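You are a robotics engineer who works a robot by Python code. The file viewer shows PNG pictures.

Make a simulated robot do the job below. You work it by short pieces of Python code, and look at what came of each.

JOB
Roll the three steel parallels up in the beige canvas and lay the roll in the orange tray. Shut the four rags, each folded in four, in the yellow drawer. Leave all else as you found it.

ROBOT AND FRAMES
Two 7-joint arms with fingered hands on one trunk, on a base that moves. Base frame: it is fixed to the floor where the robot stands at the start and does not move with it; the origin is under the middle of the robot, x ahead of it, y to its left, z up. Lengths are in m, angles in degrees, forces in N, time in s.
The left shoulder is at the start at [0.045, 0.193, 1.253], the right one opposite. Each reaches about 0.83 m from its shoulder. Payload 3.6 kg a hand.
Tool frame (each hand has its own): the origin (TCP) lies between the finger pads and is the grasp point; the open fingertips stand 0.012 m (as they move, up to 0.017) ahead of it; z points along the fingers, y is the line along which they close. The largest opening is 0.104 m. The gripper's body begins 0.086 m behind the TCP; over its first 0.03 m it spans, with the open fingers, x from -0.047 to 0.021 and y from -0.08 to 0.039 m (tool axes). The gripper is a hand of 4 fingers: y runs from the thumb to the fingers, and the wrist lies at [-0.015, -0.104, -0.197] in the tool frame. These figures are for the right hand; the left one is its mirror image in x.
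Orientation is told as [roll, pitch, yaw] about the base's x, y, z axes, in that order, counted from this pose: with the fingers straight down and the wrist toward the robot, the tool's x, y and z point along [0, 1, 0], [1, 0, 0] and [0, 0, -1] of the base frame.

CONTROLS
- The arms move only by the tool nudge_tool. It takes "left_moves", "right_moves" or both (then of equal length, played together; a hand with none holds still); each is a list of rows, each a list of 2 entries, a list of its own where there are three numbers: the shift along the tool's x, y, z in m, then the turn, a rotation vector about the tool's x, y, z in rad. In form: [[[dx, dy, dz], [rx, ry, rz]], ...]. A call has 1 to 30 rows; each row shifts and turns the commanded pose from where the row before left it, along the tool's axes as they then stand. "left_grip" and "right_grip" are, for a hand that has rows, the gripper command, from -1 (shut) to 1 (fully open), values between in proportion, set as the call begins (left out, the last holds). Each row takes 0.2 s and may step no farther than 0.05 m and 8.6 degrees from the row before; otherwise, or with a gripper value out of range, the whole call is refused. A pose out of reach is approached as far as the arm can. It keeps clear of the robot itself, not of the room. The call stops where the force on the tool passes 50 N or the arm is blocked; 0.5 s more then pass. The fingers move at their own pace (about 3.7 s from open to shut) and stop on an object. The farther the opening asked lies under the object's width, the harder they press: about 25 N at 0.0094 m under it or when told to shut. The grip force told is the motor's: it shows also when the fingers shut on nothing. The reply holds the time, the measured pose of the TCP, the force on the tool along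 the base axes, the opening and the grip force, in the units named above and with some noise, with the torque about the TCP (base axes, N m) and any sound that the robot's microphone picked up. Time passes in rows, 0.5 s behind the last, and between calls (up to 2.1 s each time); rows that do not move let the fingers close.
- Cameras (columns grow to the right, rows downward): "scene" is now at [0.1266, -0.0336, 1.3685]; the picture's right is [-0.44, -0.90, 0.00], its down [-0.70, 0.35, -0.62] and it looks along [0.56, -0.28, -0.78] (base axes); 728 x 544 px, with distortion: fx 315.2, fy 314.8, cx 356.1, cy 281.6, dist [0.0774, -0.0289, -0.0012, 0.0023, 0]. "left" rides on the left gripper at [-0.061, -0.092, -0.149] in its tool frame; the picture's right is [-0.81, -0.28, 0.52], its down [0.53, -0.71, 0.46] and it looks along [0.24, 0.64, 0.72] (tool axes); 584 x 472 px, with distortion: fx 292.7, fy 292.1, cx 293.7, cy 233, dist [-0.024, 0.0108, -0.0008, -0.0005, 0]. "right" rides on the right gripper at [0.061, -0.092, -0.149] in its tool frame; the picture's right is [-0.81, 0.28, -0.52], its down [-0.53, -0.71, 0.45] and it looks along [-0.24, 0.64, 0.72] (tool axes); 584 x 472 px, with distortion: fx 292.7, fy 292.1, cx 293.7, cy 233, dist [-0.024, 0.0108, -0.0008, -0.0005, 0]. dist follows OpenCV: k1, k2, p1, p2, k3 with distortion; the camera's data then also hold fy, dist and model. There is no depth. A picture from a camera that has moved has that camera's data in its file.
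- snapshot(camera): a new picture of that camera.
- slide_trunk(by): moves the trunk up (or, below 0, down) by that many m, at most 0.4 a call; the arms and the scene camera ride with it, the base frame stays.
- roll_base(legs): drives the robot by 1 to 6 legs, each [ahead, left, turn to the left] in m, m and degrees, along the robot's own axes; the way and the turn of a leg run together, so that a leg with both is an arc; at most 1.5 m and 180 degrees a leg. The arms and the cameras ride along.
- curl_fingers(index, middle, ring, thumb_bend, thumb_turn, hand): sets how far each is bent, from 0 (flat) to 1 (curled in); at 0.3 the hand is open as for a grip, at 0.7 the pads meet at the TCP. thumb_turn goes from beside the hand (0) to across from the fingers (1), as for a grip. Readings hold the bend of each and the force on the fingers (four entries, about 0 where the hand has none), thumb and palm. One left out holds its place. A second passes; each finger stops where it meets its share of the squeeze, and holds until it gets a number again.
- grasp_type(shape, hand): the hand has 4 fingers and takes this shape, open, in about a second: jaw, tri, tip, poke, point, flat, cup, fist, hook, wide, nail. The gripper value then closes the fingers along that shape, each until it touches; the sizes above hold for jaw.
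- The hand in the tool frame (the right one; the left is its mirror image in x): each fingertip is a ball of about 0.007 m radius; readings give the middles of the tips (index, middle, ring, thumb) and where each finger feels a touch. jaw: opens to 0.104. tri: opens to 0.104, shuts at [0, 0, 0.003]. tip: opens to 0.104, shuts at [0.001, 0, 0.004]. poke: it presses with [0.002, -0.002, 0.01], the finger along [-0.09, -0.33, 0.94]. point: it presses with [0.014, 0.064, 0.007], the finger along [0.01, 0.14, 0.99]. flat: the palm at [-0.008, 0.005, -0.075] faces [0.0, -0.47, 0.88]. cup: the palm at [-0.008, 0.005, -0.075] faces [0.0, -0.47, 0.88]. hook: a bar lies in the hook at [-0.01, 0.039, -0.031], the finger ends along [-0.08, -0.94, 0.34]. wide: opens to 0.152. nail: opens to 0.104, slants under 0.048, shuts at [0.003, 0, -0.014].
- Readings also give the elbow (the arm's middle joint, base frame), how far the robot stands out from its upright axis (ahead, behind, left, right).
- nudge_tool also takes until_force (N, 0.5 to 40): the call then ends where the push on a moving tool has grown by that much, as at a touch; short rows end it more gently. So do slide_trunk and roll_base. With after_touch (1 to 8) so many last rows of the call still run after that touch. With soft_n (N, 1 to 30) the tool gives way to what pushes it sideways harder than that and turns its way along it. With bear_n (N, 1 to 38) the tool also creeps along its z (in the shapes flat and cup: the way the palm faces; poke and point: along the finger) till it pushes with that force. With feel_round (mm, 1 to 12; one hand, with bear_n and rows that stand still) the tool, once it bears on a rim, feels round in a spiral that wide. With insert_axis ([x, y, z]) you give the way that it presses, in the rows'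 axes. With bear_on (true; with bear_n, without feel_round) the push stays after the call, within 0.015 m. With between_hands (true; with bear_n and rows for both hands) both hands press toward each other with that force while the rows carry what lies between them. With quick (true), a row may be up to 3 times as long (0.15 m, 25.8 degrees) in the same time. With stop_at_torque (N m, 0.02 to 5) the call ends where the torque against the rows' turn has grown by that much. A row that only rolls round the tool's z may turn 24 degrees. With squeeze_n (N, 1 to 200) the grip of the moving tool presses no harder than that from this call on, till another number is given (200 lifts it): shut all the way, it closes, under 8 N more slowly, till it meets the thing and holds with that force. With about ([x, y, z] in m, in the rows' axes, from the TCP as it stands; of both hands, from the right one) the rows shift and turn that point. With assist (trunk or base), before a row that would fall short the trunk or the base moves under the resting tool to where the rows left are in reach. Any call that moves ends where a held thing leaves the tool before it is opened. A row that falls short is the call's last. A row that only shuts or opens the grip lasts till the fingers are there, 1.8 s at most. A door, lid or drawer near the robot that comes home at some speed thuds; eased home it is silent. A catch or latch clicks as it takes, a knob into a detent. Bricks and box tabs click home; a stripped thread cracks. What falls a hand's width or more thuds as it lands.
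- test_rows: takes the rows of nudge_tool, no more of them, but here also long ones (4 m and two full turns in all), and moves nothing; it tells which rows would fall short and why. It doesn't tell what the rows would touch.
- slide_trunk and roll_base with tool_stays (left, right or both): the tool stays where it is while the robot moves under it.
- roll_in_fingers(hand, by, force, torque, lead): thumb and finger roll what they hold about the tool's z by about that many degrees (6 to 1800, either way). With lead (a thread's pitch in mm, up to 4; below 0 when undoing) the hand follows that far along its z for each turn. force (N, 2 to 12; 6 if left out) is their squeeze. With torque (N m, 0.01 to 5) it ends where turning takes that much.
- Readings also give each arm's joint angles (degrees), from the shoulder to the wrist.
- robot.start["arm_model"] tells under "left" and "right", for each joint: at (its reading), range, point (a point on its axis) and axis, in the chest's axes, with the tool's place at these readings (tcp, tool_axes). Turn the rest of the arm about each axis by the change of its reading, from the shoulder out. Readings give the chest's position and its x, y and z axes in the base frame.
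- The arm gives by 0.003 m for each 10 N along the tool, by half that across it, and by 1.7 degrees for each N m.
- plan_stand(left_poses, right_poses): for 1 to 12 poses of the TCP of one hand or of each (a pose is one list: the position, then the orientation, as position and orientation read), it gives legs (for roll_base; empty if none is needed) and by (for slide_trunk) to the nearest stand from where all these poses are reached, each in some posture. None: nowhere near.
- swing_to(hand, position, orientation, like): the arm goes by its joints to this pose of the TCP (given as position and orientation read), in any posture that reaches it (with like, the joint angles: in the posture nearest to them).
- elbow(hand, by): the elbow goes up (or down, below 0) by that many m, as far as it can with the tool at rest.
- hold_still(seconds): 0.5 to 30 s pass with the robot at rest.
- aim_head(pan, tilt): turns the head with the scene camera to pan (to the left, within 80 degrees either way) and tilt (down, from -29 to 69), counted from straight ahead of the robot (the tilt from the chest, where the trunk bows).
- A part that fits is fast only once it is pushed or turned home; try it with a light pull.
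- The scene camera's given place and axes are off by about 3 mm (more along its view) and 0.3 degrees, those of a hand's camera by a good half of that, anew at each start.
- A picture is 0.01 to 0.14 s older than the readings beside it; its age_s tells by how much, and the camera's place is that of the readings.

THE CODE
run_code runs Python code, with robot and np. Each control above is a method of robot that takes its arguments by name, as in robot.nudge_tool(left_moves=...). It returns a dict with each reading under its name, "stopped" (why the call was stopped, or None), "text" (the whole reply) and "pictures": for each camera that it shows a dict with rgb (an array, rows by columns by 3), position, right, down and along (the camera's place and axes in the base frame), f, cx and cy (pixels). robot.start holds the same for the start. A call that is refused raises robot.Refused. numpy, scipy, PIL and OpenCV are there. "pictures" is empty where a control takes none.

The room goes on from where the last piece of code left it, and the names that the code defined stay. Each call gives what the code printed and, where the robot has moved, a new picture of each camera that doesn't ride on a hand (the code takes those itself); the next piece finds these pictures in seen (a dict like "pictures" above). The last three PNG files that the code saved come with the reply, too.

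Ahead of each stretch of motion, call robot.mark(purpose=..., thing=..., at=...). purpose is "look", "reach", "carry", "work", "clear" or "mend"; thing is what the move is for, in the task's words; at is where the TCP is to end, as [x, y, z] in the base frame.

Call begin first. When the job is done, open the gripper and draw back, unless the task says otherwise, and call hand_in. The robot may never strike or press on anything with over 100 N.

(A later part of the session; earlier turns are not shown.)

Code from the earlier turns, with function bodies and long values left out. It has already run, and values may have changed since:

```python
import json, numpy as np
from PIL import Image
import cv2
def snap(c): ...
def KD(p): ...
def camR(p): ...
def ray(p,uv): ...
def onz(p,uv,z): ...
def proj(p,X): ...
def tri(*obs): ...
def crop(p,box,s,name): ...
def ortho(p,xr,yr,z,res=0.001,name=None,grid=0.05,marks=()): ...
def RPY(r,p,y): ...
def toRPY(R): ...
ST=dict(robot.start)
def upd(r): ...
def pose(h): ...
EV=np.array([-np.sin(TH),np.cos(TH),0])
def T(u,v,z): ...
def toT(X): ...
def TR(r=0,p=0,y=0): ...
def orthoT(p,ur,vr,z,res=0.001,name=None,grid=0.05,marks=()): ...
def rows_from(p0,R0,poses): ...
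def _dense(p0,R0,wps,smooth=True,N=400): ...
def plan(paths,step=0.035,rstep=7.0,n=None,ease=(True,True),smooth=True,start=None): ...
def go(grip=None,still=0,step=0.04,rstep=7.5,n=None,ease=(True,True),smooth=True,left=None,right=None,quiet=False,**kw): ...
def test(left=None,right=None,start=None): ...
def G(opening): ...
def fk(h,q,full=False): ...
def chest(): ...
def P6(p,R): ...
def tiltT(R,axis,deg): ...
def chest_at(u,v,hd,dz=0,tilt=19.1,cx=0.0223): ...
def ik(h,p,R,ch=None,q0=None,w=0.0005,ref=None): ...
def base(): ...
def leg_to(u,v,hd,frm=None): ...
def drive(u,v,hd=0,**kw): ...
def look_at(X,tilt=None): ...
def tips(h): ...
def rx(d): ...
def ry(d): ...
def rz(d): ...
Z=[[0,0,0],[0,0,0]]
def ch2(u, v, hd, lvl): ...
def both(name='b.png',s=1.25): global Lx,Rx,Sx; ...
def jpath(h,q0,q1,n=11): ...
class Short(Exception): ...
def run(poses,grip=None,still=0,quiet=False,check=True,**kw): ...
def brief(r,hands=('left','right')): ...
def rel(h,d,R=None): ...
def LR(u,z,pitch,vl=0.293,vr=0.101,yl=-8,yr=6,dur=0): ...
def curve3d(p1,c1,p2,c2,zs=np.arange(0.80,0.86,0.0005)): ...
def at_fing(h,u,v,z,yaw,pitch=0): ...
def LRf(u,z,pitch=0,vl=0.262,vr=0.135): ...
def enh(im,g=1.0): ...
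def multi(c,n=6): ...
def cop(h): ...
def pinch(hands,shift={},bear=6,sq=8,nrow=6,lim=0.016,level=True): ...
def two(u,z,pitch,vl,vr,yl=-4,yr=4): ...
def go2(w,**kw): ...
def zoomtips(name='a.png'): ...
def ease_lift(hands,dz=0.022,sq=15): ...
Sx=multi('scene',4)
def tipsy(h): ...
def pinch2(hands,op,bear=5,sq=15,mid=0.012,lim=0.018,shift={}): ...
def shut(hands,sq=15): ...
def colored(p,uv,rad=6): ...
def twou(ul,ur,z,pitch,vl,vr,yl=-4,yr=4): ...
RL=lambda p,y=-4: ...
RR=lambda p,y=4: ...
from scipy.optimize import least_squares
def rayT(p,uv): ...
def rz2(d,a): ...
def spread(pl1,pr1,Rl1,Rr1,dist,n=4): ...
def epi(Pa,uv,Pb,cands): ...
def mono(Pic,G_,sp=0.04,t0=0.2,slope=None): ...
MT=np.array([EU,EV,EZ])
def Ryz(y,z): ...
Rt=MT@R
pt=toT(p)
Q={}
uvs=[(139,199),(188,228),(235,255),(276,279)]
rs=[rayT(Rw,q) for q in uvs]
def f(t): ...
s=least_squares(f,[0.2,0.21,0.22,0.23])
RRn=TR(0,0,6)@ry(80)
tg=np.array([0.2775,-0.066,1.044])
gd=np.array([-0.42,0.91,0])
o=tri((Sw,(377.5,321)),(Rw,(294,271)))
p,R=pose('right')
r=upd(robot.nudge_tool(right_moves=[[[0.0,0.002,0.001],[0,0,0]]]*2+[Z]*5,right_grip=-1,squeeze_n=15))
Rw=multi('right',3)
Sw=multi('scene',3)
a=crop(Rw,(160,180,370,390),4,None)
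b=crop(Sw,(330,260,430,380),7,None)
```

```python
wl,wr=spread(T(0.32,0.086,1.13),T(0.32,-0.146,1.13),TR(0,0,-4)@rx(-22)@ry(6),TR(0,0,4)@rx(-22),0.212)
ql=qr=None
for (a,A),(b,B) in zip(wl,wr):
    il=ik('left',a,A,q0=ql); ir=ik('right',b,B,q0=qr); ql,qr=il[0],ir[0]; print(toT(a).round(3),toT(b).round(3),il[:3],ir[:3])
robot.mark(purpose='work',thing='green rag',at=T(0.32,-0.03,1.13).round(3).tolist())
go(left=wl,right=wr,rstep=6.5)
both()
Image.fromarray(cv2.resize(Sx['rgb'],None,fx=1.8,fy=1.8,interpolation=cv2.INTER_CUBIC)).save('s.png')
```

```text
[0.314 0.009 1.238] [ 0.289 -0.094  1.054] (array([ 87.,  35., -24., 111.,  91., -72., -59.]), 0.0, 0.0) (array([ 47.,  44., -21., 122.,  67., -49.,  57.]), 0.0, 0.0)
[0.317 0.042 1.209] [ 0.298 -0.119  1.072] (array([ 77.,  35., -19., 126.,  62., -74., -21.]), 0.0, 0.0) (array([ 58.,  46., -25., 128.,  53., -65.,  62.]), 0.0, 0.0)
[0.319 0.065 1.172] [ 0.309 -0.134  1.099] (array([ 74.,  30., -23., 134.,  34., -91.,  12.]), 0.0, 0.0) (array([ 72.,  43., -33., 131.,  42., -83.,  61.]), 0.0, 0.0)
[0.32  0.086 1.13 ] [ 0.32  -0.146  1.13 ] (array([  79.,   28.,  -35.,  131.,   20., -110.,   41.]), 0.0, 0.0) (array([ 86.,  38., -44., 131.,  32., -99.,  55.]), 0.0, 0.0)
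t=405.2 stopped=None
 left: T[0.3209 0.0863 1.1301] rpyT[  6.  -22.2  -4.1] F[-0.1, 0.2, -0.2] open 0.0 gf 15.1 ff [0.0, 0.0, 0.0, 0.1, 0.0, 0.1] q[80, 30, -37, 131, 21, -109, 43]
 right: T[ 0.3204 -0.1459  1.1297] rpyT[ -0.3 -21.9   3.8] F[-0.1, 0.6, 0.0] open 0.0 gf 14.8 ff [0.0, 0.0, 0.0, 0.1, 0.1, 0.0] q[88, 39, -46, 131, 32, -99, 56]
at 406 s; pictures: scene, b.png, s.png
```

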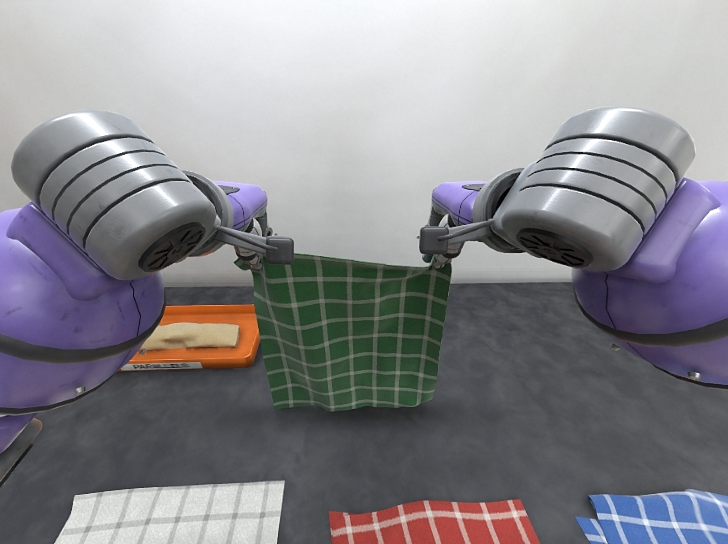

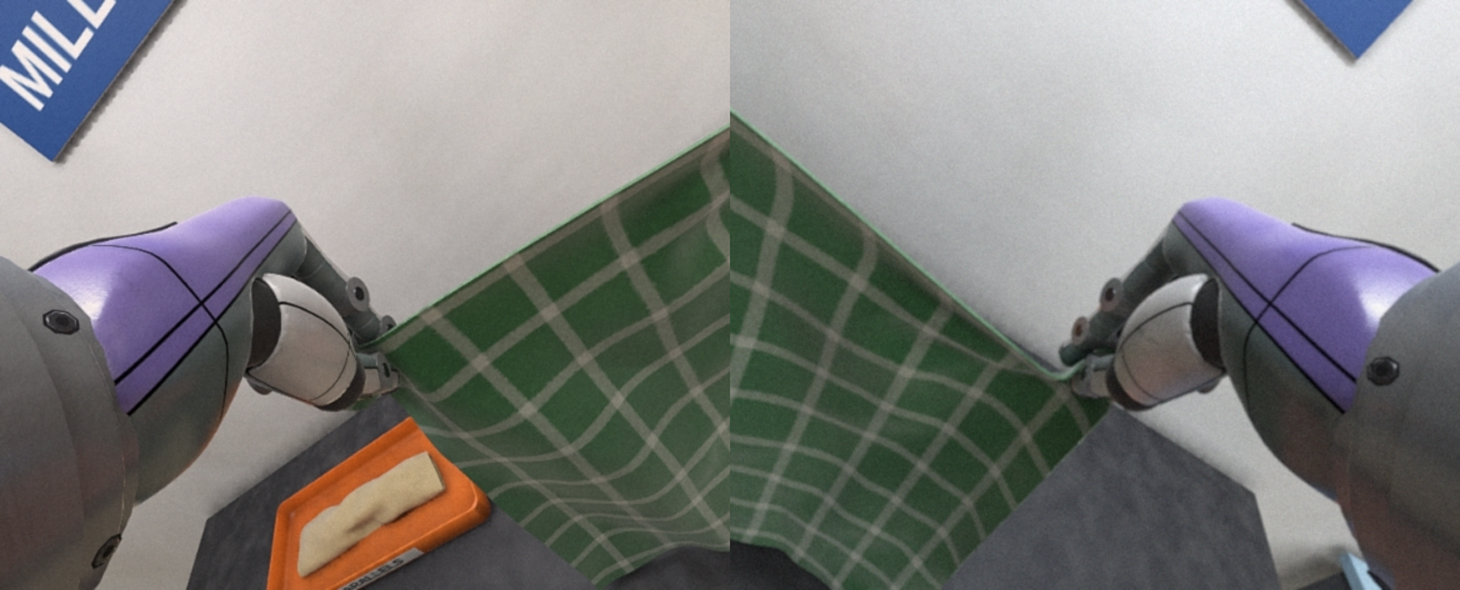

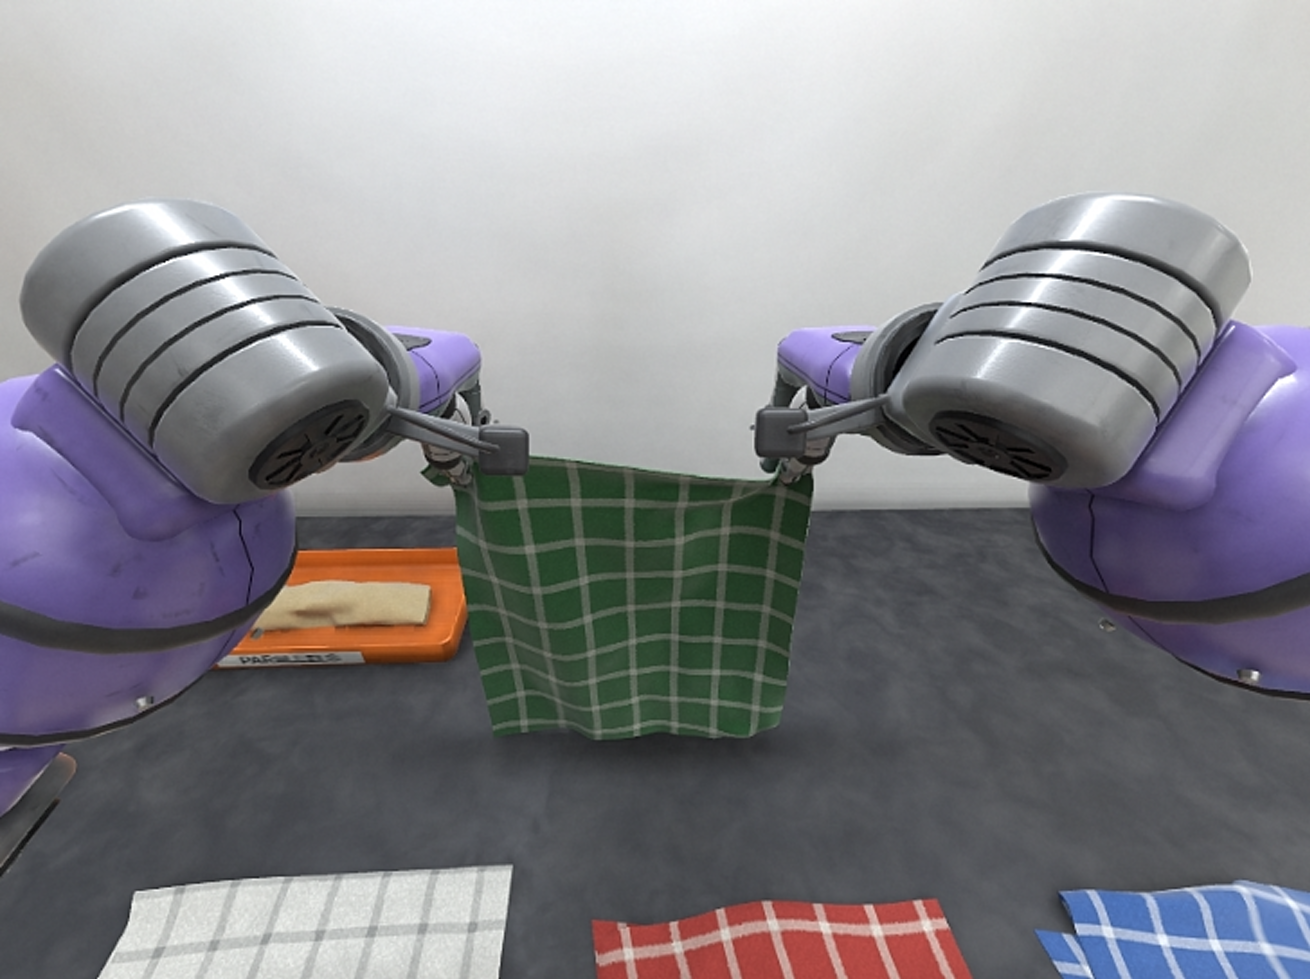

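```python
robot.mark(purpose='carry',thing='green rag',at=T(-0.02,0.575,1.13).round(3).tolist())
drive(-0.54,0.575,0)
look_at(T(0.08,0.575,0.86))
def twog(ul,ur,z,pitch,vl,vr,yl=-4,yr=4,ro=6): return (T(ul,vl,z),TR(0,0,yl)@rx(pitch)@ry(ro)),(T(ur,vr,z),TR(0,0,yr)@rx(pitch))
kg=dict(vl=0.693,vr=0.457)
robot.mark(purpose='work',thing='green rag',at=T(0.275,0.575,0.905).round(3).tolist())
go2([twog(-0.022,-0.022,1.075,-21,**kg),twog(-0.003,-0.003,1.04,-18,**kg),twog(0.10,0.10,0.97,-12,**kg),twog(0.185,0.185,0.905,-10,**kg)],step=0.022,rstep=5)
b=base(); drive(b[0]+0.095,b[1],0)
both()
S=multi('scene',4)
orthoT(S,(-0.05,0.32),(0.34,0.80),0.803,0.0005,'a.png')
```

```text
t=411.4 stopped=None
 left: T[-0.0154  0.6937  1.13  ] rpyT[  6.1 -22.2  -4.2] F[-0.2, 0.5, -0.5] open 0.0 gf 15.4 ff [0.0, 0.1, 0.0, 0.1, 0.0, 0.0] q[80, 30, -37, 131, 21, -109, 43]
 right: T[-0.016   0.4619  1.1301] rpyT[ -0.2 -21.9   3.8] F[0.1, 1.0, -0.1] open 0.0 gf 14.7 ff [0.0, 0.0, 0.0, 0.0, 0.0, 0.0] q[88, 39, -46, 131, 32, -99, 56]
base [-0.541  0.573 -0.16 ] out [0.55, 0.26, 0.41, 0.45]
head [0.2, 44.2]
t=416.4 stopped=None
 left: T[0.1849 0.6932 0.9052] rpyT[  6.  -10.2  -4.1] F[-0.5, 0.0, -0.6] open 0.0 gf 14.7 ff [0.0, 0.1, 0.0, 0.1, 0.0, 0.1] q[79, 14, -45, 62, 16, -60, 30]
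 right: T[0.1853 0.4569 0.905 ] rpyT[  0.2 -10.2   3.9] F[-0.2, 1.2, -0.1] open 0.0 gf 15.4 ff [0.1, 0.0, 0.1, 0.1, 0.0, 0.0] q[84, 19, -55, 62, 29, -54, 35]
t=418.1 stopped=None
 left: T[0.2799 0.6925 0.9051] rpyT[ 6.  -9.9 -4.1] F[-0.3, 0.1, -0.7] open 0.0 gf 14.9 ff [0.1, 0.1, 0.0, 0.0, 0.0, 0.0] q[80, 14, -45, 62, 17, -60, 30]
 right: T[0.2799 0.4565 0.9055] rpyT[  0.2 -10.3   3.9] F[0.0, 1.1, 0.2] open 0.0 gf 15.0 ff [0.1, 0.1, 0.0, 0.1, 0.0, 0.0] q[84, 19, -55, 62, 29, -54, 35]
base [-0.442  0.575 -0.36 ] out [0.76, 0.26, 0.33, 0.35]
at 418 s; pictures: scene, b.png, a.png
```

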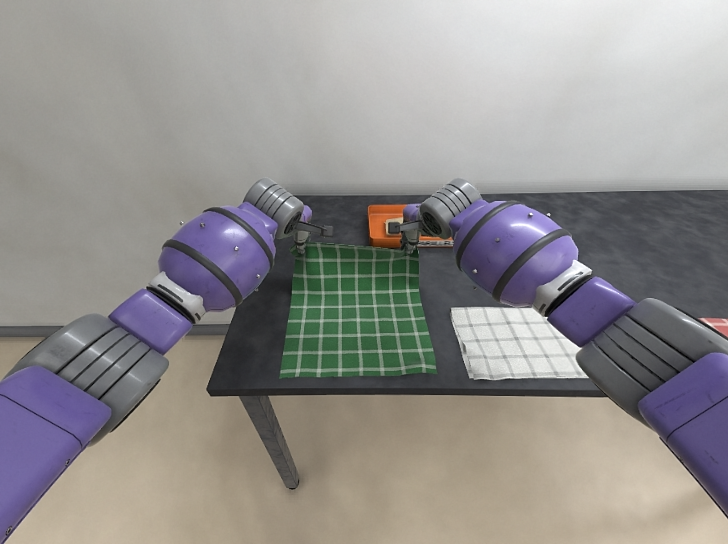

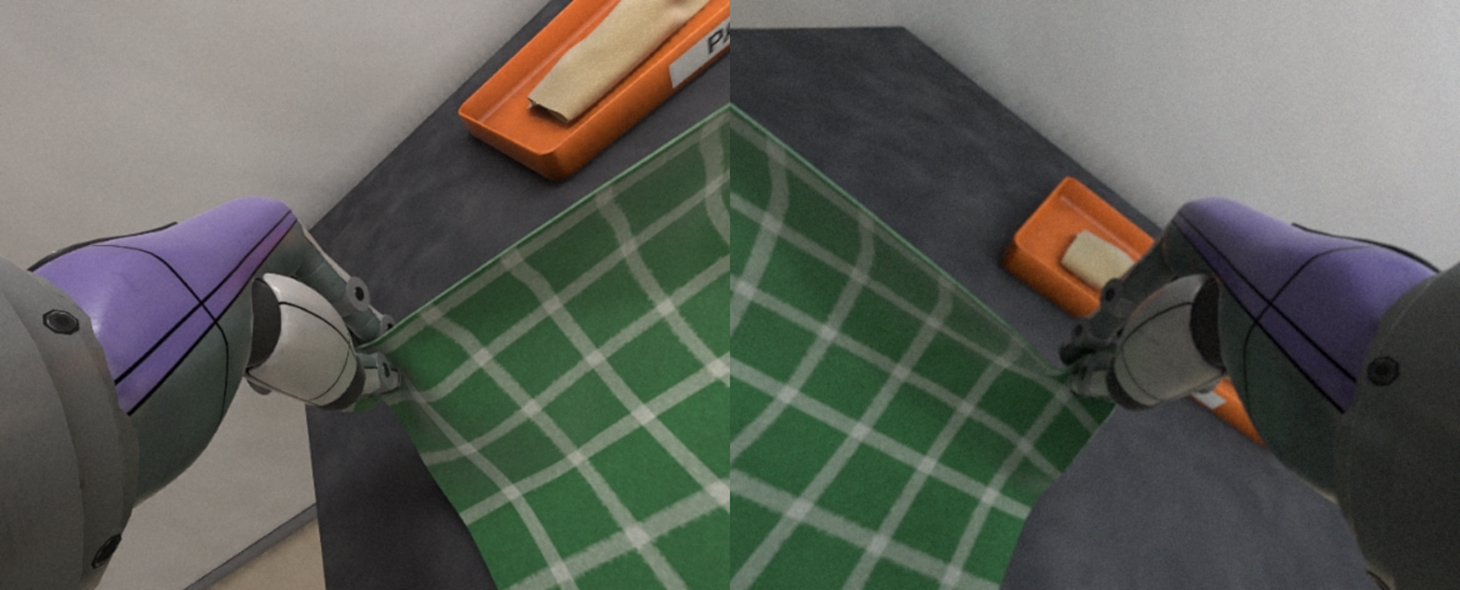

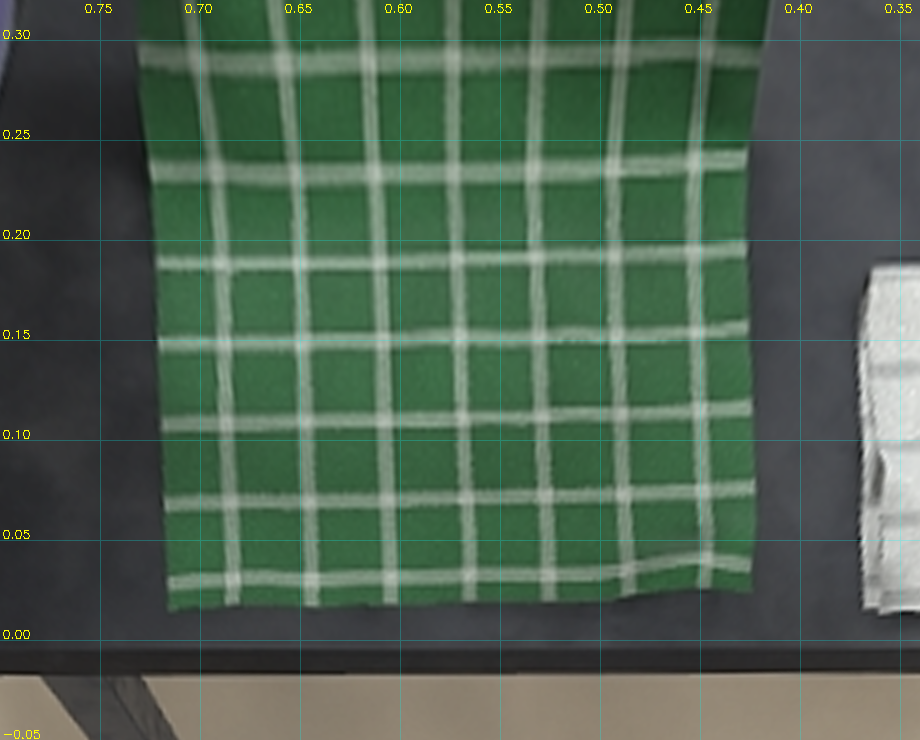

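```python
kg=dict(vl=0.683,vr=0.448,yl=-2,yr=6,ro=3)
robot.mark(purpose='work',thing='green rag',at=T(0.05,0.565,0.828).round(3).tolist())
go2([twog(0.215,0.22,0.918,-16,vl=0.688,vr=0.452),twog(0.145,0.155,0.915,-25,**kg),twog(0.084,0.092,0.870,-36,**kg),twog(0.049,0.055,0.828,-44,**kg)],step=0.02,rstep=5)
both()
S=multi('scene',4)
orthoT(S,(-0.05,0.25),(0.34,0.80),0.803,0.0005,'a.png')
```

```text
t=421.5 stopped=None
 left: T[0.049  0.6821 0.8272] rpyT[  3.1 -44.1  -2.3] F[-0.3, 0.6, -0.9] open 0.0 gf 14.8 ff [0.0, 0.1, 0.0, 0.0, 0.1, 0.1] q[25, 31, -47, 111, -59, -51, 83]
 right: T[0.0557 0.4484 0.8273] rpyT[ -0.2 -43.9   6.3] F[0.1, 0.8, 0.0] open 0.0 gf 14.6 ff [0.1, 0.0, 0.0, 0.1, 0.0, 0.0] q[28, 38, -48, 111, -56, -43, 90]
at 421 s; pictures: scene, b.png, a.png
```

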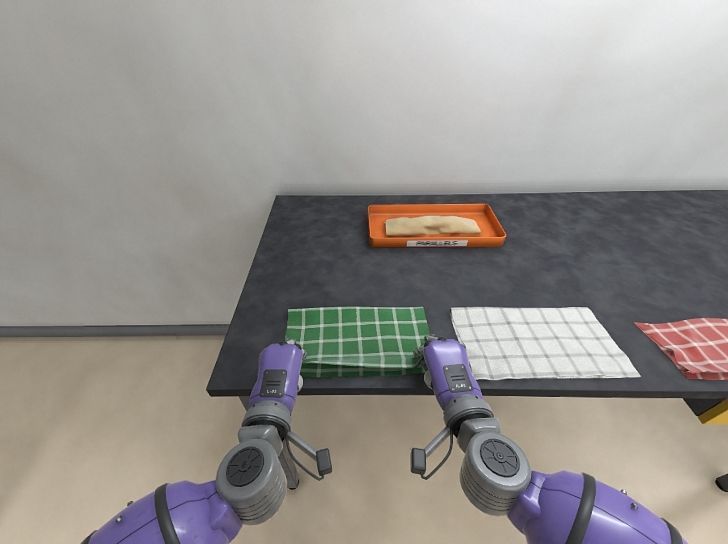

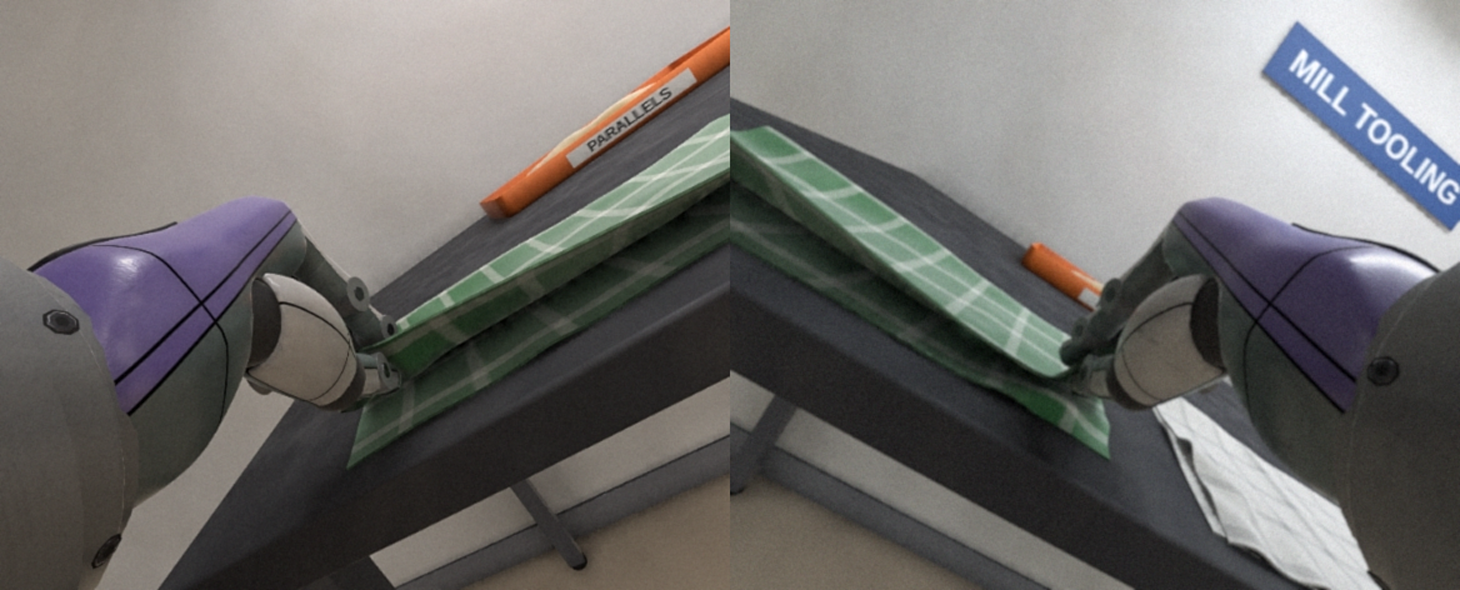

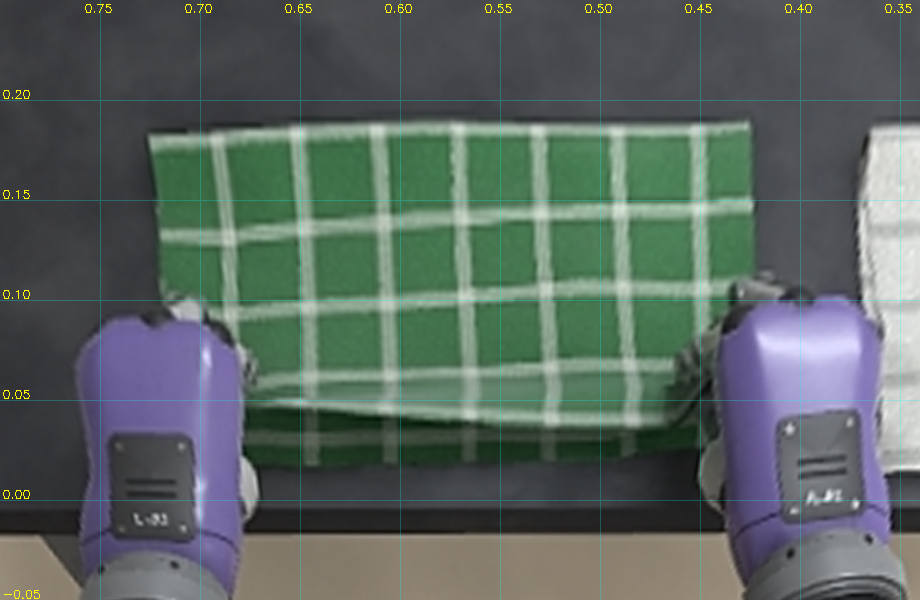

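```python
robot.mark(purpose='clear',thing='green rag',at=T(0.0,0.565,0.90).round(3).tolist())
go2([twog(0.046,0.052,0.831,-44,**kg)],n=4,grip=G(0.028))
k2=dict(vl=0.70,vr=0.435,yl=-4,yr=4)
go2([twog(0.012,0.018,0.836,-42,**kg),two(0.0,0.86,-34,**k2),two(0.03,0.90,-22,vl=0.76,vr=0.40)],step=0.022,rstep=6)
S=multi('scene',4)
orthoT(S,(-0.05,0.25),(0.0,0.80),0.803,0.0006,'a.png')
robot.mark(purpose='reach',thing='yellow drawer',at=T(-0.03,-0.38,0.70).round(3).tolist())
drive(-0.55,-0.30,0)
look_at(T(-0.05,-0.36,0.72))
both()
```

```text
t=422.5 stopped=None
 left: T[0.0473 0.684  0.8315] rpyT[  3.1 -44.1  -1.8] F[-0.2, 0.5, -0.4] open 0.0281 gf 0.1 ff [0.0, 0.0, 0.0, 0.0, 0.0, 0.0] q[25, 31, -47, 112, -58, -52, 82]
 right: T[0.0524 0.4473 0.8315] rpyT[ -0.2 -44.    5.8] F[0.4, 0.7, 0.0] open 0.0283 gf 0.1 ff [0.0, 0.0, 0.1, 0.1, 0.1, 0.0] q[27, 39, -47, 112, -55, -44, 89]
t=424.6 stopped=None
 left: T[0.0297 0.7599 0.9001] rpyT[ -0.1 -21.9  -4.1] F[-0.3, 0.5, -0.5] open 0.0281 gf 0.1 ff [0.1, 0.0, 0.0, 0.0, 0.0, 0.0] q[36, 56, -39, 133, 0, -62, 62]
 right: T[0.0299 0.4002 0.9006] rpyT[  0.5 -22.1   4. ] F[-0.1, 0.7, 0.0] open 0.0286 gf 0.0 ff [0.1, 0.0, 0.0, 0.0, 0.0, 0.1] q[40, 55, -44, 132, -1, -64, 64]
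t=432.5 stopped=None
 left: T[-0.0776 -0.0984  0.8997] rpyT[ -0.1 -21.9  -3.8] F[0.0, 0.6, -0.6] open 0.0281 gf 0.1 ff [0.0, 0.1, 0.1, 0.0, 0.1, 0.0] q[36, 56, -39, 133, 0, -62, 62]
 right: T[-0.0765 -0.458   0.9003] rpyT[  0.5 -22.2   4.2] F[0.0, 0.8, 0.0] open 0.0286 gf 0.0 ff [0.0, 0.0, 0.0, 0.0, 0.1, 0.0] q[40, 55, -44, 132, -1, -64, 64]
base [-0.551 -0.284 -0.16 ] out [0.52, 0.26, 0.51, 0.51]
head [-12.0, 59.1]
at 434 s; pictures: scene, a.png, b.png
```

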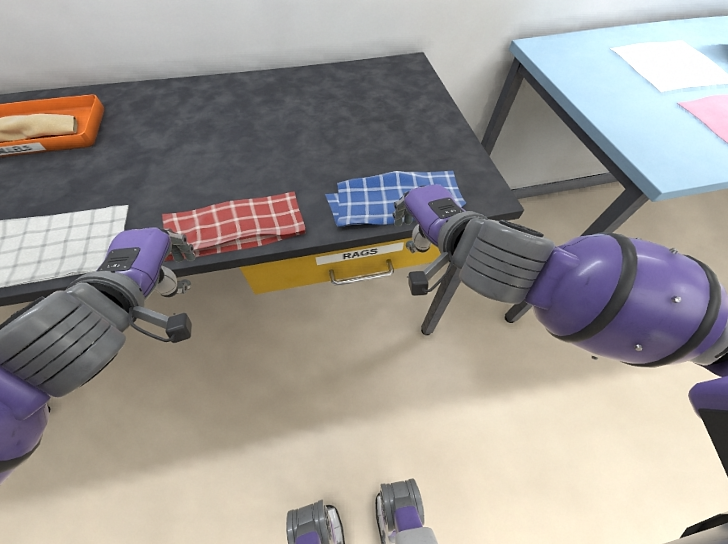

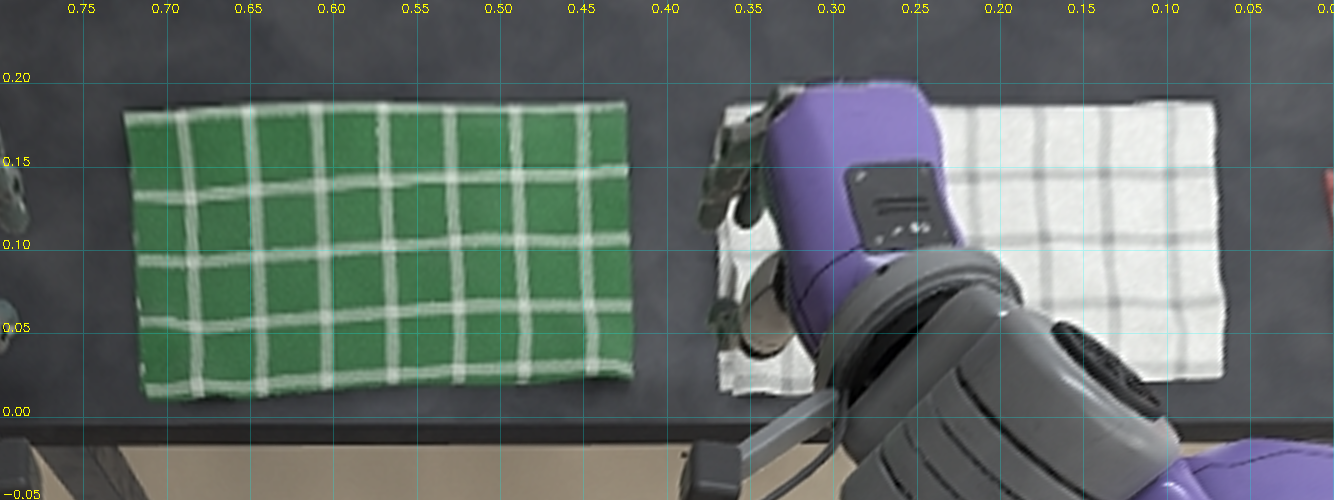

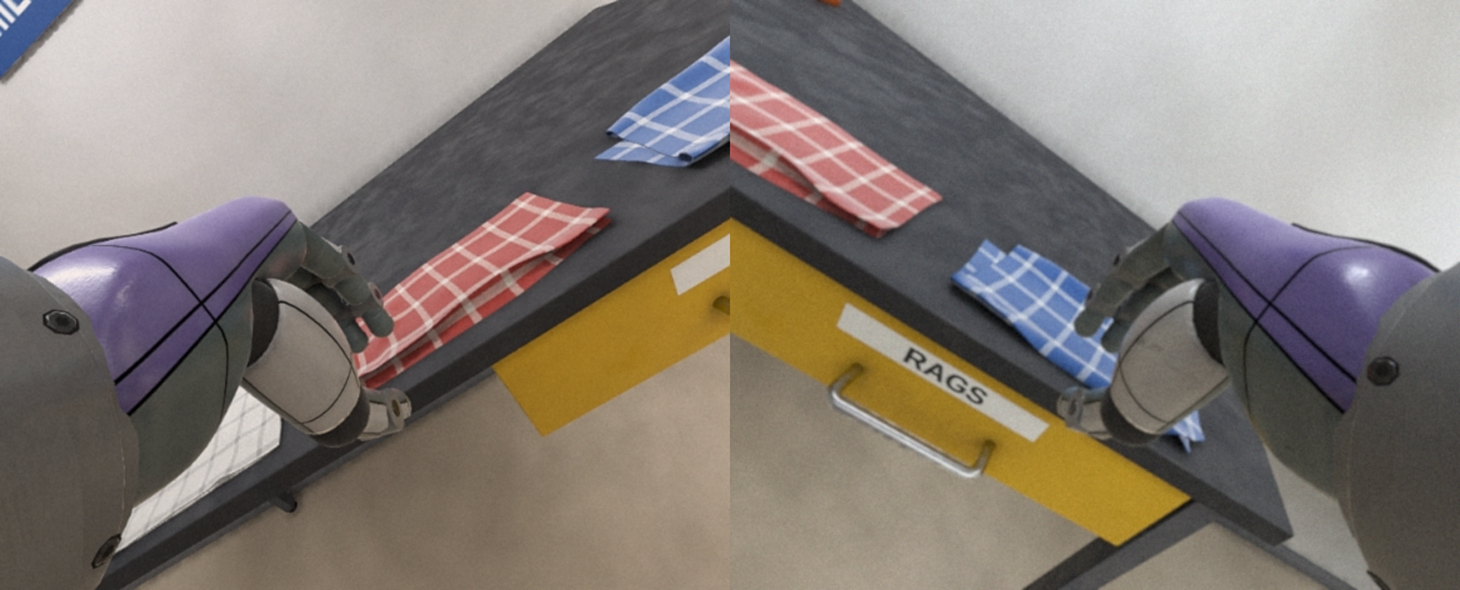

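```python
Lw=multi('left',4); Rw=multi('right',6); Sw=multi('scene',6)
crop(Rw,(60,230,400,450),4,'a.png'); crop(Sw,(230,225,470,305),6,'s.png'); crop(Lw,(380,170,584,370),4,'b.png')
```

```text
at 434 s; pictures: a.png, s.png, b.png
```

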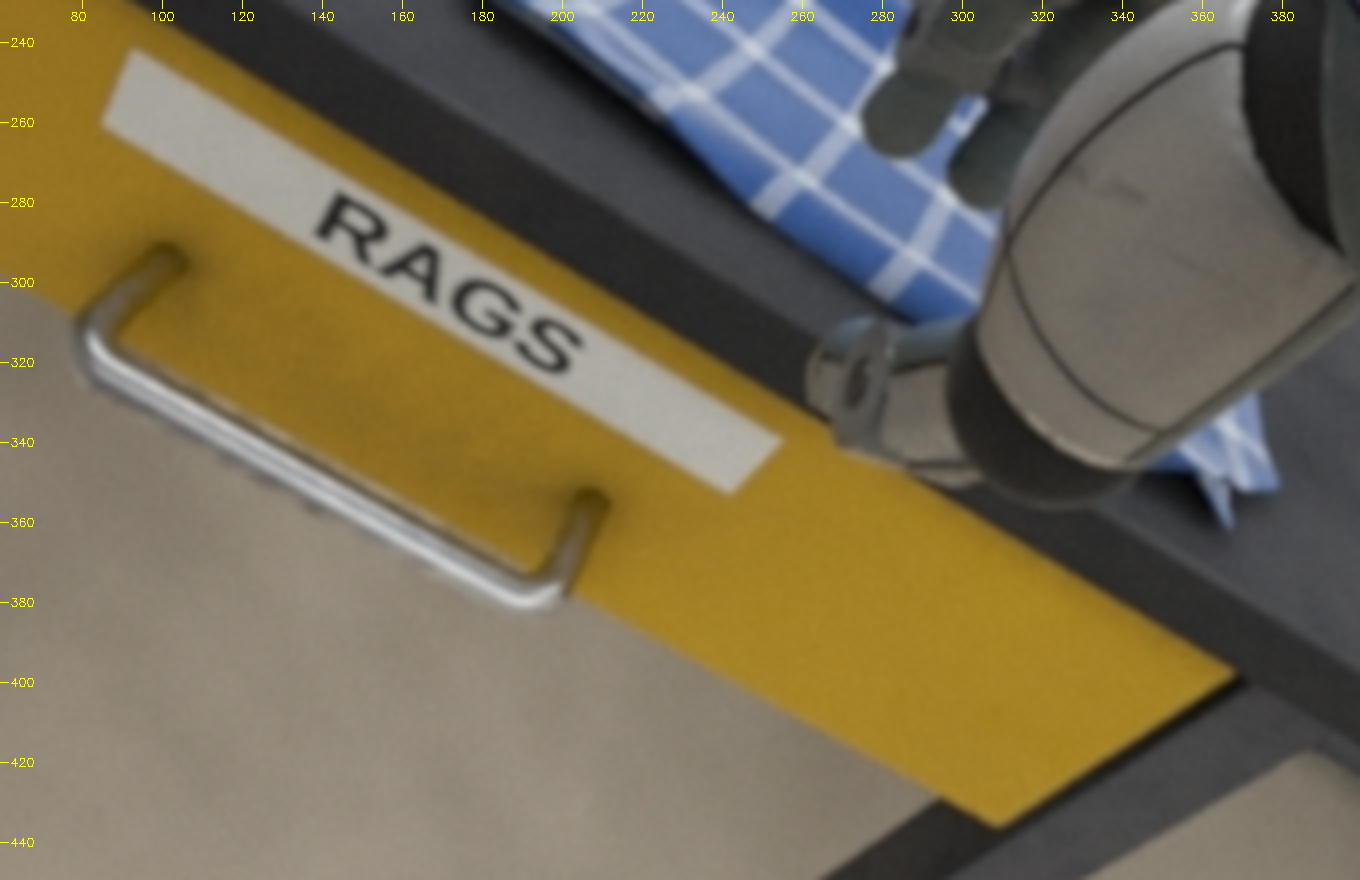

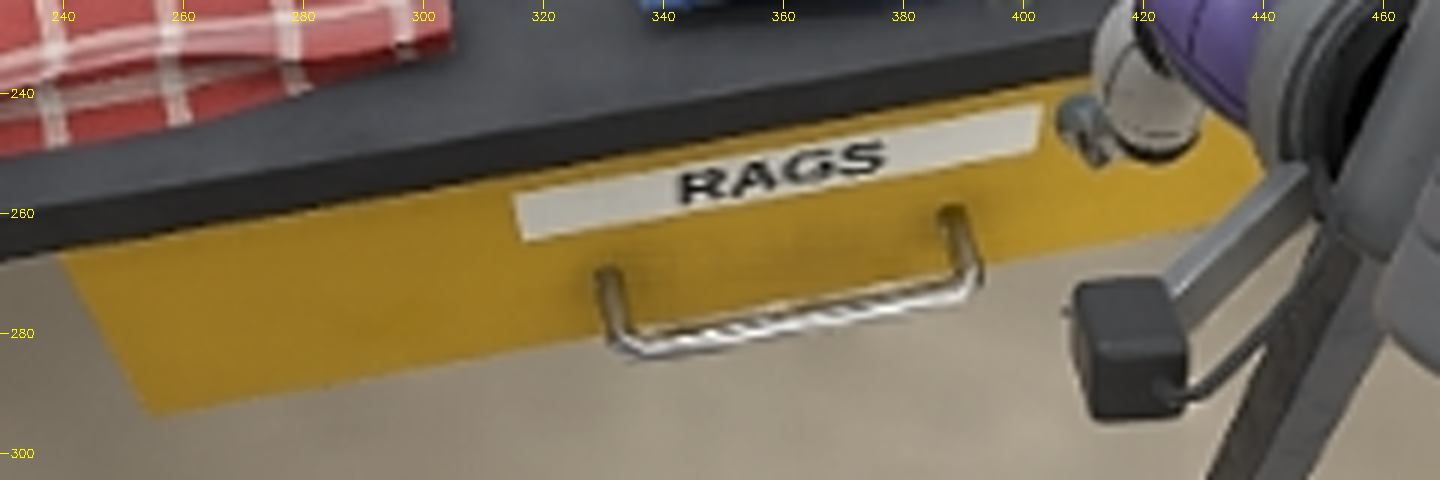

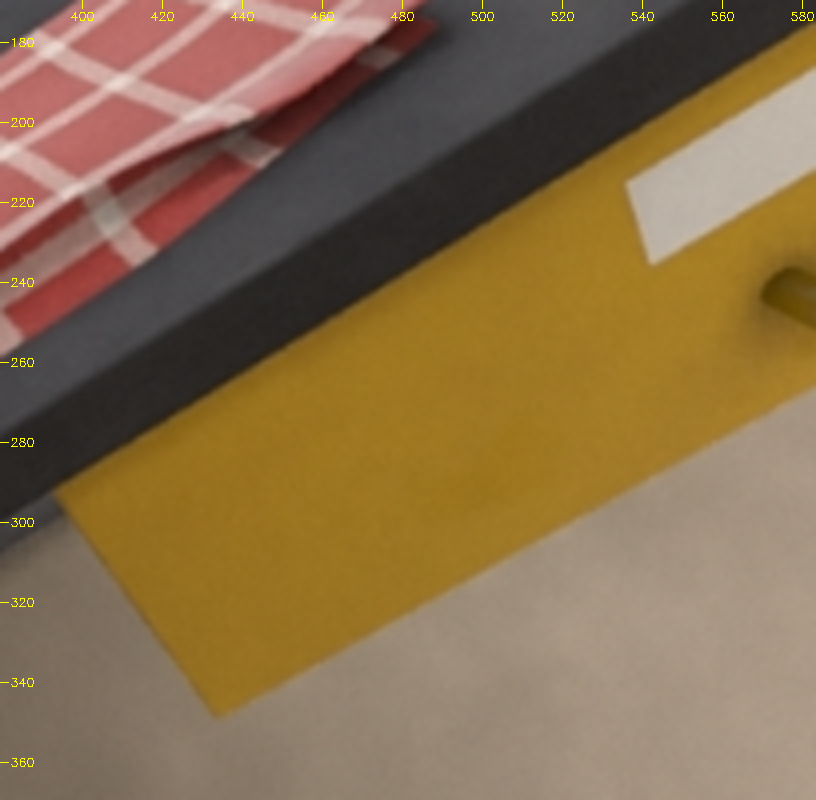

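```python
def t3(**k):
    o=tri(*[({'L':Lw,'R':Rw,'S':Sw}[n],v) for n,v in k.items()]); return toT(o[0]).round(4),o[1]
print('label BL',t3(L=(542.5,235.5),R=(85,260.5),S=(317,264.5)))
print('label TL',t3(L=(536,215.5),R=(92.5,241.5),S=(315,256.5)))
print('label BR',t3(R=(242,353),S=(402,249.5)))
print('post L',t3(L=(575,242),R=(101,295),S=(331,271)))
print('post R',t3(R=(207,356),S=(388,260.5)))
print('bar L',t3(R=(80,318),S=(333,283.5)))
print('bar R',t3(R=(197,383),S=(393,272.5)))
print('front BL',t3(L=(434,349),S=(255.5,293.5)))
def onu(P,uv,u):
    o,d=rayT(P,uv); return (o+d*(u-o[0])/d[0]).round(4)
print(onu(Rw,(309,437),0.014),onu(Rw,(368,397),0.014),onu(Lw,(393,292),0.014))
for q in[(120,339),(170,367)]:
    o,d=rayT(Rw,q); print([(o+d*(z-o[2])/d[2]).round(4) for z in(0.69,0.695,0.70)])
for q in[(345,281),(380,274.5)]:
    o,d=rayT(Sw,q); print([(o+d*(z-o[2])/d[2]).round(4) for z in(0.69,0.695,0.70)])
print(ST['trunk travel left (down, up)'],toT(np.array(ST['chest position'])))
```

```text
label BL (array([ 0.0079, -0.2992,  0.726 ]), [0.0011, 0.0023, 0.0033])
label TL (array([ 0.0085, -0.2986,  0.7551]), [0.0012, 0.0023, 0.0033])
label BR (array([-0.007 , -0.491 ,  0.7453]), [0.0017, 0.0017])
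post L (array([ 0.0077, -0.3286,  0.6913]), [0.0016, 0.0024, 0.0038])
post R (array([ 0.0122, -0.469 ,  0.6842]), [0.0025, 0.0025])
bar L (array([-0.0096, -0.3262,  0.6614]), [0.0027, 0.0027])
bar R (array([-0.0097, -0.477 ,  0.6614]), [0.0025, 0.0025])
front BL (array([-0.0038, -0.1438,  0.6667]), [0.0011, 0.0011])
[ 0.014  -0.6606  0.6412] [ 0.014  -0.6583  0.7649] [ 0.014  -0.143   0.7623]
[array([-0.0233, -0.3776,  0.69  ]), array([-0.0265, -0.3781,  0.695 ]), array([-0.0296, -0.3786,  0.7   ])]
[array([-0.0237, -0.4378,  0.69  ]), array([-0.0269, -0.4374,  0.695 ]), array([-0.03  , -0.4369,  0.7   ])]
[array([-0.0289, -0.3531,  0.69  ]), array([-0.0319, -0.3527,  0.695 ]), array([-0.0349, -0.3523,  0.7   ])]
[array([-0.0285, -0.4368,  0.69  ]), array([-0.0315, -0.4357,  0.695 ]), array([-0.0345, -0.4346,  0.7   ])]
[-0.443, 0.094] [-0.5068 -0.2857  1.2205]
at 434 s; pictures: none, as the robot has not moved
```

```python
def chain(h,ws,ch,q0):
    out=[];q=q0
    for p,R in ws:
        r=ik(h,p,R,ch,q); q=r[0]; out.append((r[0].astype(int).tolist(),r[1],r[2]))
    return out
for lvl in(-0.035,-0.12):
  for bu in(-0.42,-0.48):
    print('lvl',lvl,'base',bu)
    ch=ch2(bu,-0.40,0,lvl)
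    for h,y,du,q0 in(('left',-90,0,[70,25,-25,80,90,-90,-20]),('right',90,0.10,[70,25,-25,80,90,-90,-20])):
        R=TR(0,0,y)
        ws=[(T(0.045+du,-0.40,0.8125),R),(T(0.045+du,-0.40,0.985),R),(T(-0.17+du,-0.40,0.97),R),(T(-0.17+du,-0.22,0.81),R),(T(-0.17+du,-0.355,0.675),R),(T(-0.17+du,-0.58,0.81),R)]
        for o in chain(h,ws,ch,q0): print('  ',h,o)
for lvl in(-0.035,-0.12):
    ch=ch2(-0.55,-0.284,0,lvl)
    for pit in(-35,-50,-65):
        R=TR(0,0,0)@rx(pit); print(lvl,pit,chain('right',[(T(u,-0.40,0.692),R) for u in(-0.028,-0.15,-0.30)],ch,None))
```

```text
lvl -0.035 base -0.42
   left ([59, 20, -46, 85, 67, -75, -51], 0.0, 0.0)
   left ([74, 21, -41, 98, 75, -91, -33], 0.0, 0.0)
   left ([66, 36, -55, 143, 70, -83, 0], 0.0053, 1.6)
   left ([43, 76, -62, 129, 82, -41, -52], 0.0, 0.0)
   left ([38, 42, -69, 106, 54, -42, -41], 0.0, 0.0)
   left ([55, 8, -77, 108, 37, -68, -5], 0.0, 0.0)
   right ([75, 7, -45, 47, 72, -73, -71], 0.0, 0.0)
   right ([86, 12, -42, 66, 76, -89, -51], 0.0, 0.0)
   right ([62, 27, -42, 125, 72, -91, -18], 0.0, 0.0)
   right ([56, 2, -63, 91, 47, -70, -24], 0.0, 0.0)
   right ([46, 20, -61, 85, 57, -53, -48], 0.0, 0.0)
   right ([41, 58, -41, 111, 86, -63, -60], 0.0, 0.0)
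lvl -0.035 base -0.48
   left ([68, 13, -45, 65, 70, -74, -61], 0.0, 0.0)
   left ([80, 16, -41, 80, 76, -90, -43], 0.0, 0.0)
   left ([59, 28, -42, 134, 69, -93, -12], 0.0, 0.0)
   left ([24, 56, -26, 119, 80, -68, -59], 0.0, 0.0)
   left ([29, 29, -43, 97, 57, -60, -60], 0.0, 0.0)
   left ([53, 4, -66, 99, 42, -71, -19], 0.0, 0.0)
   right ([89, -4, -47, 11, 81, -66, -90], 0.0125, 3.7)
   right ([100, 2, -48, 29, 82, -84, -70], 0.0, 0.0)
   right ([71, 28, -47, 112, 77, -85, -25], 0.0, 0.0)
   right ([65, 1, -64, 78, 56, -65, -31], 0.0, 0.0)
   right ([54, 15, -61, 70, 66, -53, -57], 0.0, 0.0)
   right ([52, 51, -45, 98, 89, -68, -64], 0.0, 0.0)
lvl -0.12 base -0.42
   left ([71, 22, -42, 101, 69, -85, -38], 0.0, 0.0)
   left ([90, 19, -36, 104, 81, -100, -21], 0.0, 0.0)
   left ([118, 40, -75, 143, 96, -65, 13], 0.0165, 5.3)
   left ([77, 89, -78, 143, 92, -43, -48], 0.0037, 1.2)
   left ([57, 52, -79, 128, 47, -47, -19], 0.0, 0.0)
   left ([72, 5, -78, 121, 41, -80, 9], 0.0, 0.0)
   right ([83, 14, -42, 71, 72, -83, -53], 0.0, 0.0)
   right ([100, 13, -38, 75, 79, -98, -40], 0.0, 0.0)
   right ([82, 23, -37, 131, 82, -100, -3], 0.0, 0.0)
   right ([73, 3, -65, 106, 50, -80, -10], 0.0, 0.0)
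   right ([59, 27, -65, 107, 54, -61, -29], 0.0, 0.0)
   right ([59, 71, -45, 127, 95, -61, -49], 0.0, 0.0)
lvl -0.12 base -0.48
   left ([78, 18, -42, 85, 71, -84, -46], 0.0, 0.0)
   left ([95, 16, -37, 88, 80, -99, -32], 0.0, 0.0)
   left ([81, 23, -37, 139, 82, -101, 4], 0.0, 0.0)
   left ([26, 44, 0, 134, 81, -93, -50], 0.0, 0.0)
   left ([27, 24, -27, 119, 50, -81, -54], 0.0, 0.0)
   left ([61, -1, -60, 112, 40, -89, -12], 0.0, 0.0)
   right ([94, 5, -42, 43, 73, -81, -68], 0.0, 0.0)
   right ([109, 6, -39, 49, 77, -95, -55], 0.0, 0.0)
   right ([85, 22, -37, 118, 81, -99, -13], 0.0, 0.0)
   right ([76, 1, -60, 94, 55, -78, -19], 0.0, 0.0)
   right ([62, 22, -58, 95, 60, -64, -39], 0.0, 0.0)
   right ([60, 58, -36, 114, 92, -75, -52], 0.0, 0.0)
-0.035 -35 [([37, 25, -58, 77, -61, -43, 107], 0.0, 0.0), ([22, 33, -61, 94, -69, -54, 108], 0.0, 0.0), ([6, 37, -68, 101, -84, -68, 115], 0.0, 0.0)]
-0.035 -50 [([39, 22, -68, 63, -86, -56, 134], 0.0, 0.0), ([26, 29, -70, 80, -89, -67, 128], 0.0, 0.0), ([11, 32, -76, 85, -98, -82, 129], 0.0, 0.0)]
-0.035 -65 [([43, 9, -73, 32, -102, -73, 157], 0.0, 0.0), ([28, 20, -74, 58, -103, -81, 144], 0.0, 0.0), ([14, 24, -78, 64, -109, -95, 141], 0.0, 0.0)]
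-0.12 -35 [([41, 34, -55, 104, -46, -52, 87], 0.0, 0.0), ([26, 41, -59, 118, -60, -62, 92], 0.0, 0.0), ([9, 45, -70, 123, -83, -74, 102], 0.0, 0.0)]
-0.12 -50 [([42, 33, -63, 94, -73, -57, 111], 0.0, 0.0), ([29, 39, -68, 107, -83, -69, 111], 0.0, 0.0), ([14, 42, -77, 109, -99, -84, 114], 0.0, 0.0)]
-0.12 -65 [([43, 28, -66, 79, -95, -66, 130], 0.0, 0.0), ([30, 34, -70, 92, -101, -77, 125], 0.0, 0.0), ([15, 36, -77, 94, -112, -93, 124], 0.0, 0.0)]
at 434 s; pictures: none, as the robot has not moved
```

```python
RH=TR(0,0,0)@rx(-55); bar=T(-0.028,-0.397,0.692); tg=bar+0.007*RH[:,2]
robot.mark(purpose='reach',thing='yellow drawer',at=tg.round(3).tolist())
go(right=[(T(-0.095,-0.42,0.79),TR(0,0,2)@rx(-42)),(tg-0.04*RH[:,2],RH)],grip={'right':G(0.034)},step=0.03,rstep=6)
Rw=multi('right',3); Sw=multi('scene',3)
a=crop(Rw,(130,200,370,410),4,None); b=crop(Sw,(320,220,440,340),7,None); Image.fromarray(np.hstack([a,b])).save('a.png')
print(np.round(proj(Rw,bar),0),[np.round(proj(Rw,bar+EV*d),0) for d in(-0.03,0.03,0.06)])
```

```text
t=435.9 stopped=None
 right: T[-0.0549 -0.3968  0.7109] rpyT[ -0.  -55.3   0. ] F[0.0, 0.6, -0.2] open 0.0337 gf 0.1 ff [0.0, 0.0, 0.0, 0.1, 0.1, 0.0] q[29, 21, -55, 70, -101, -55, 133]
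[265. 305.] [array([299., 324.]), array([228., 284.]), array([188., 261.])]
at 436 s; pictures: scene, a.png
```

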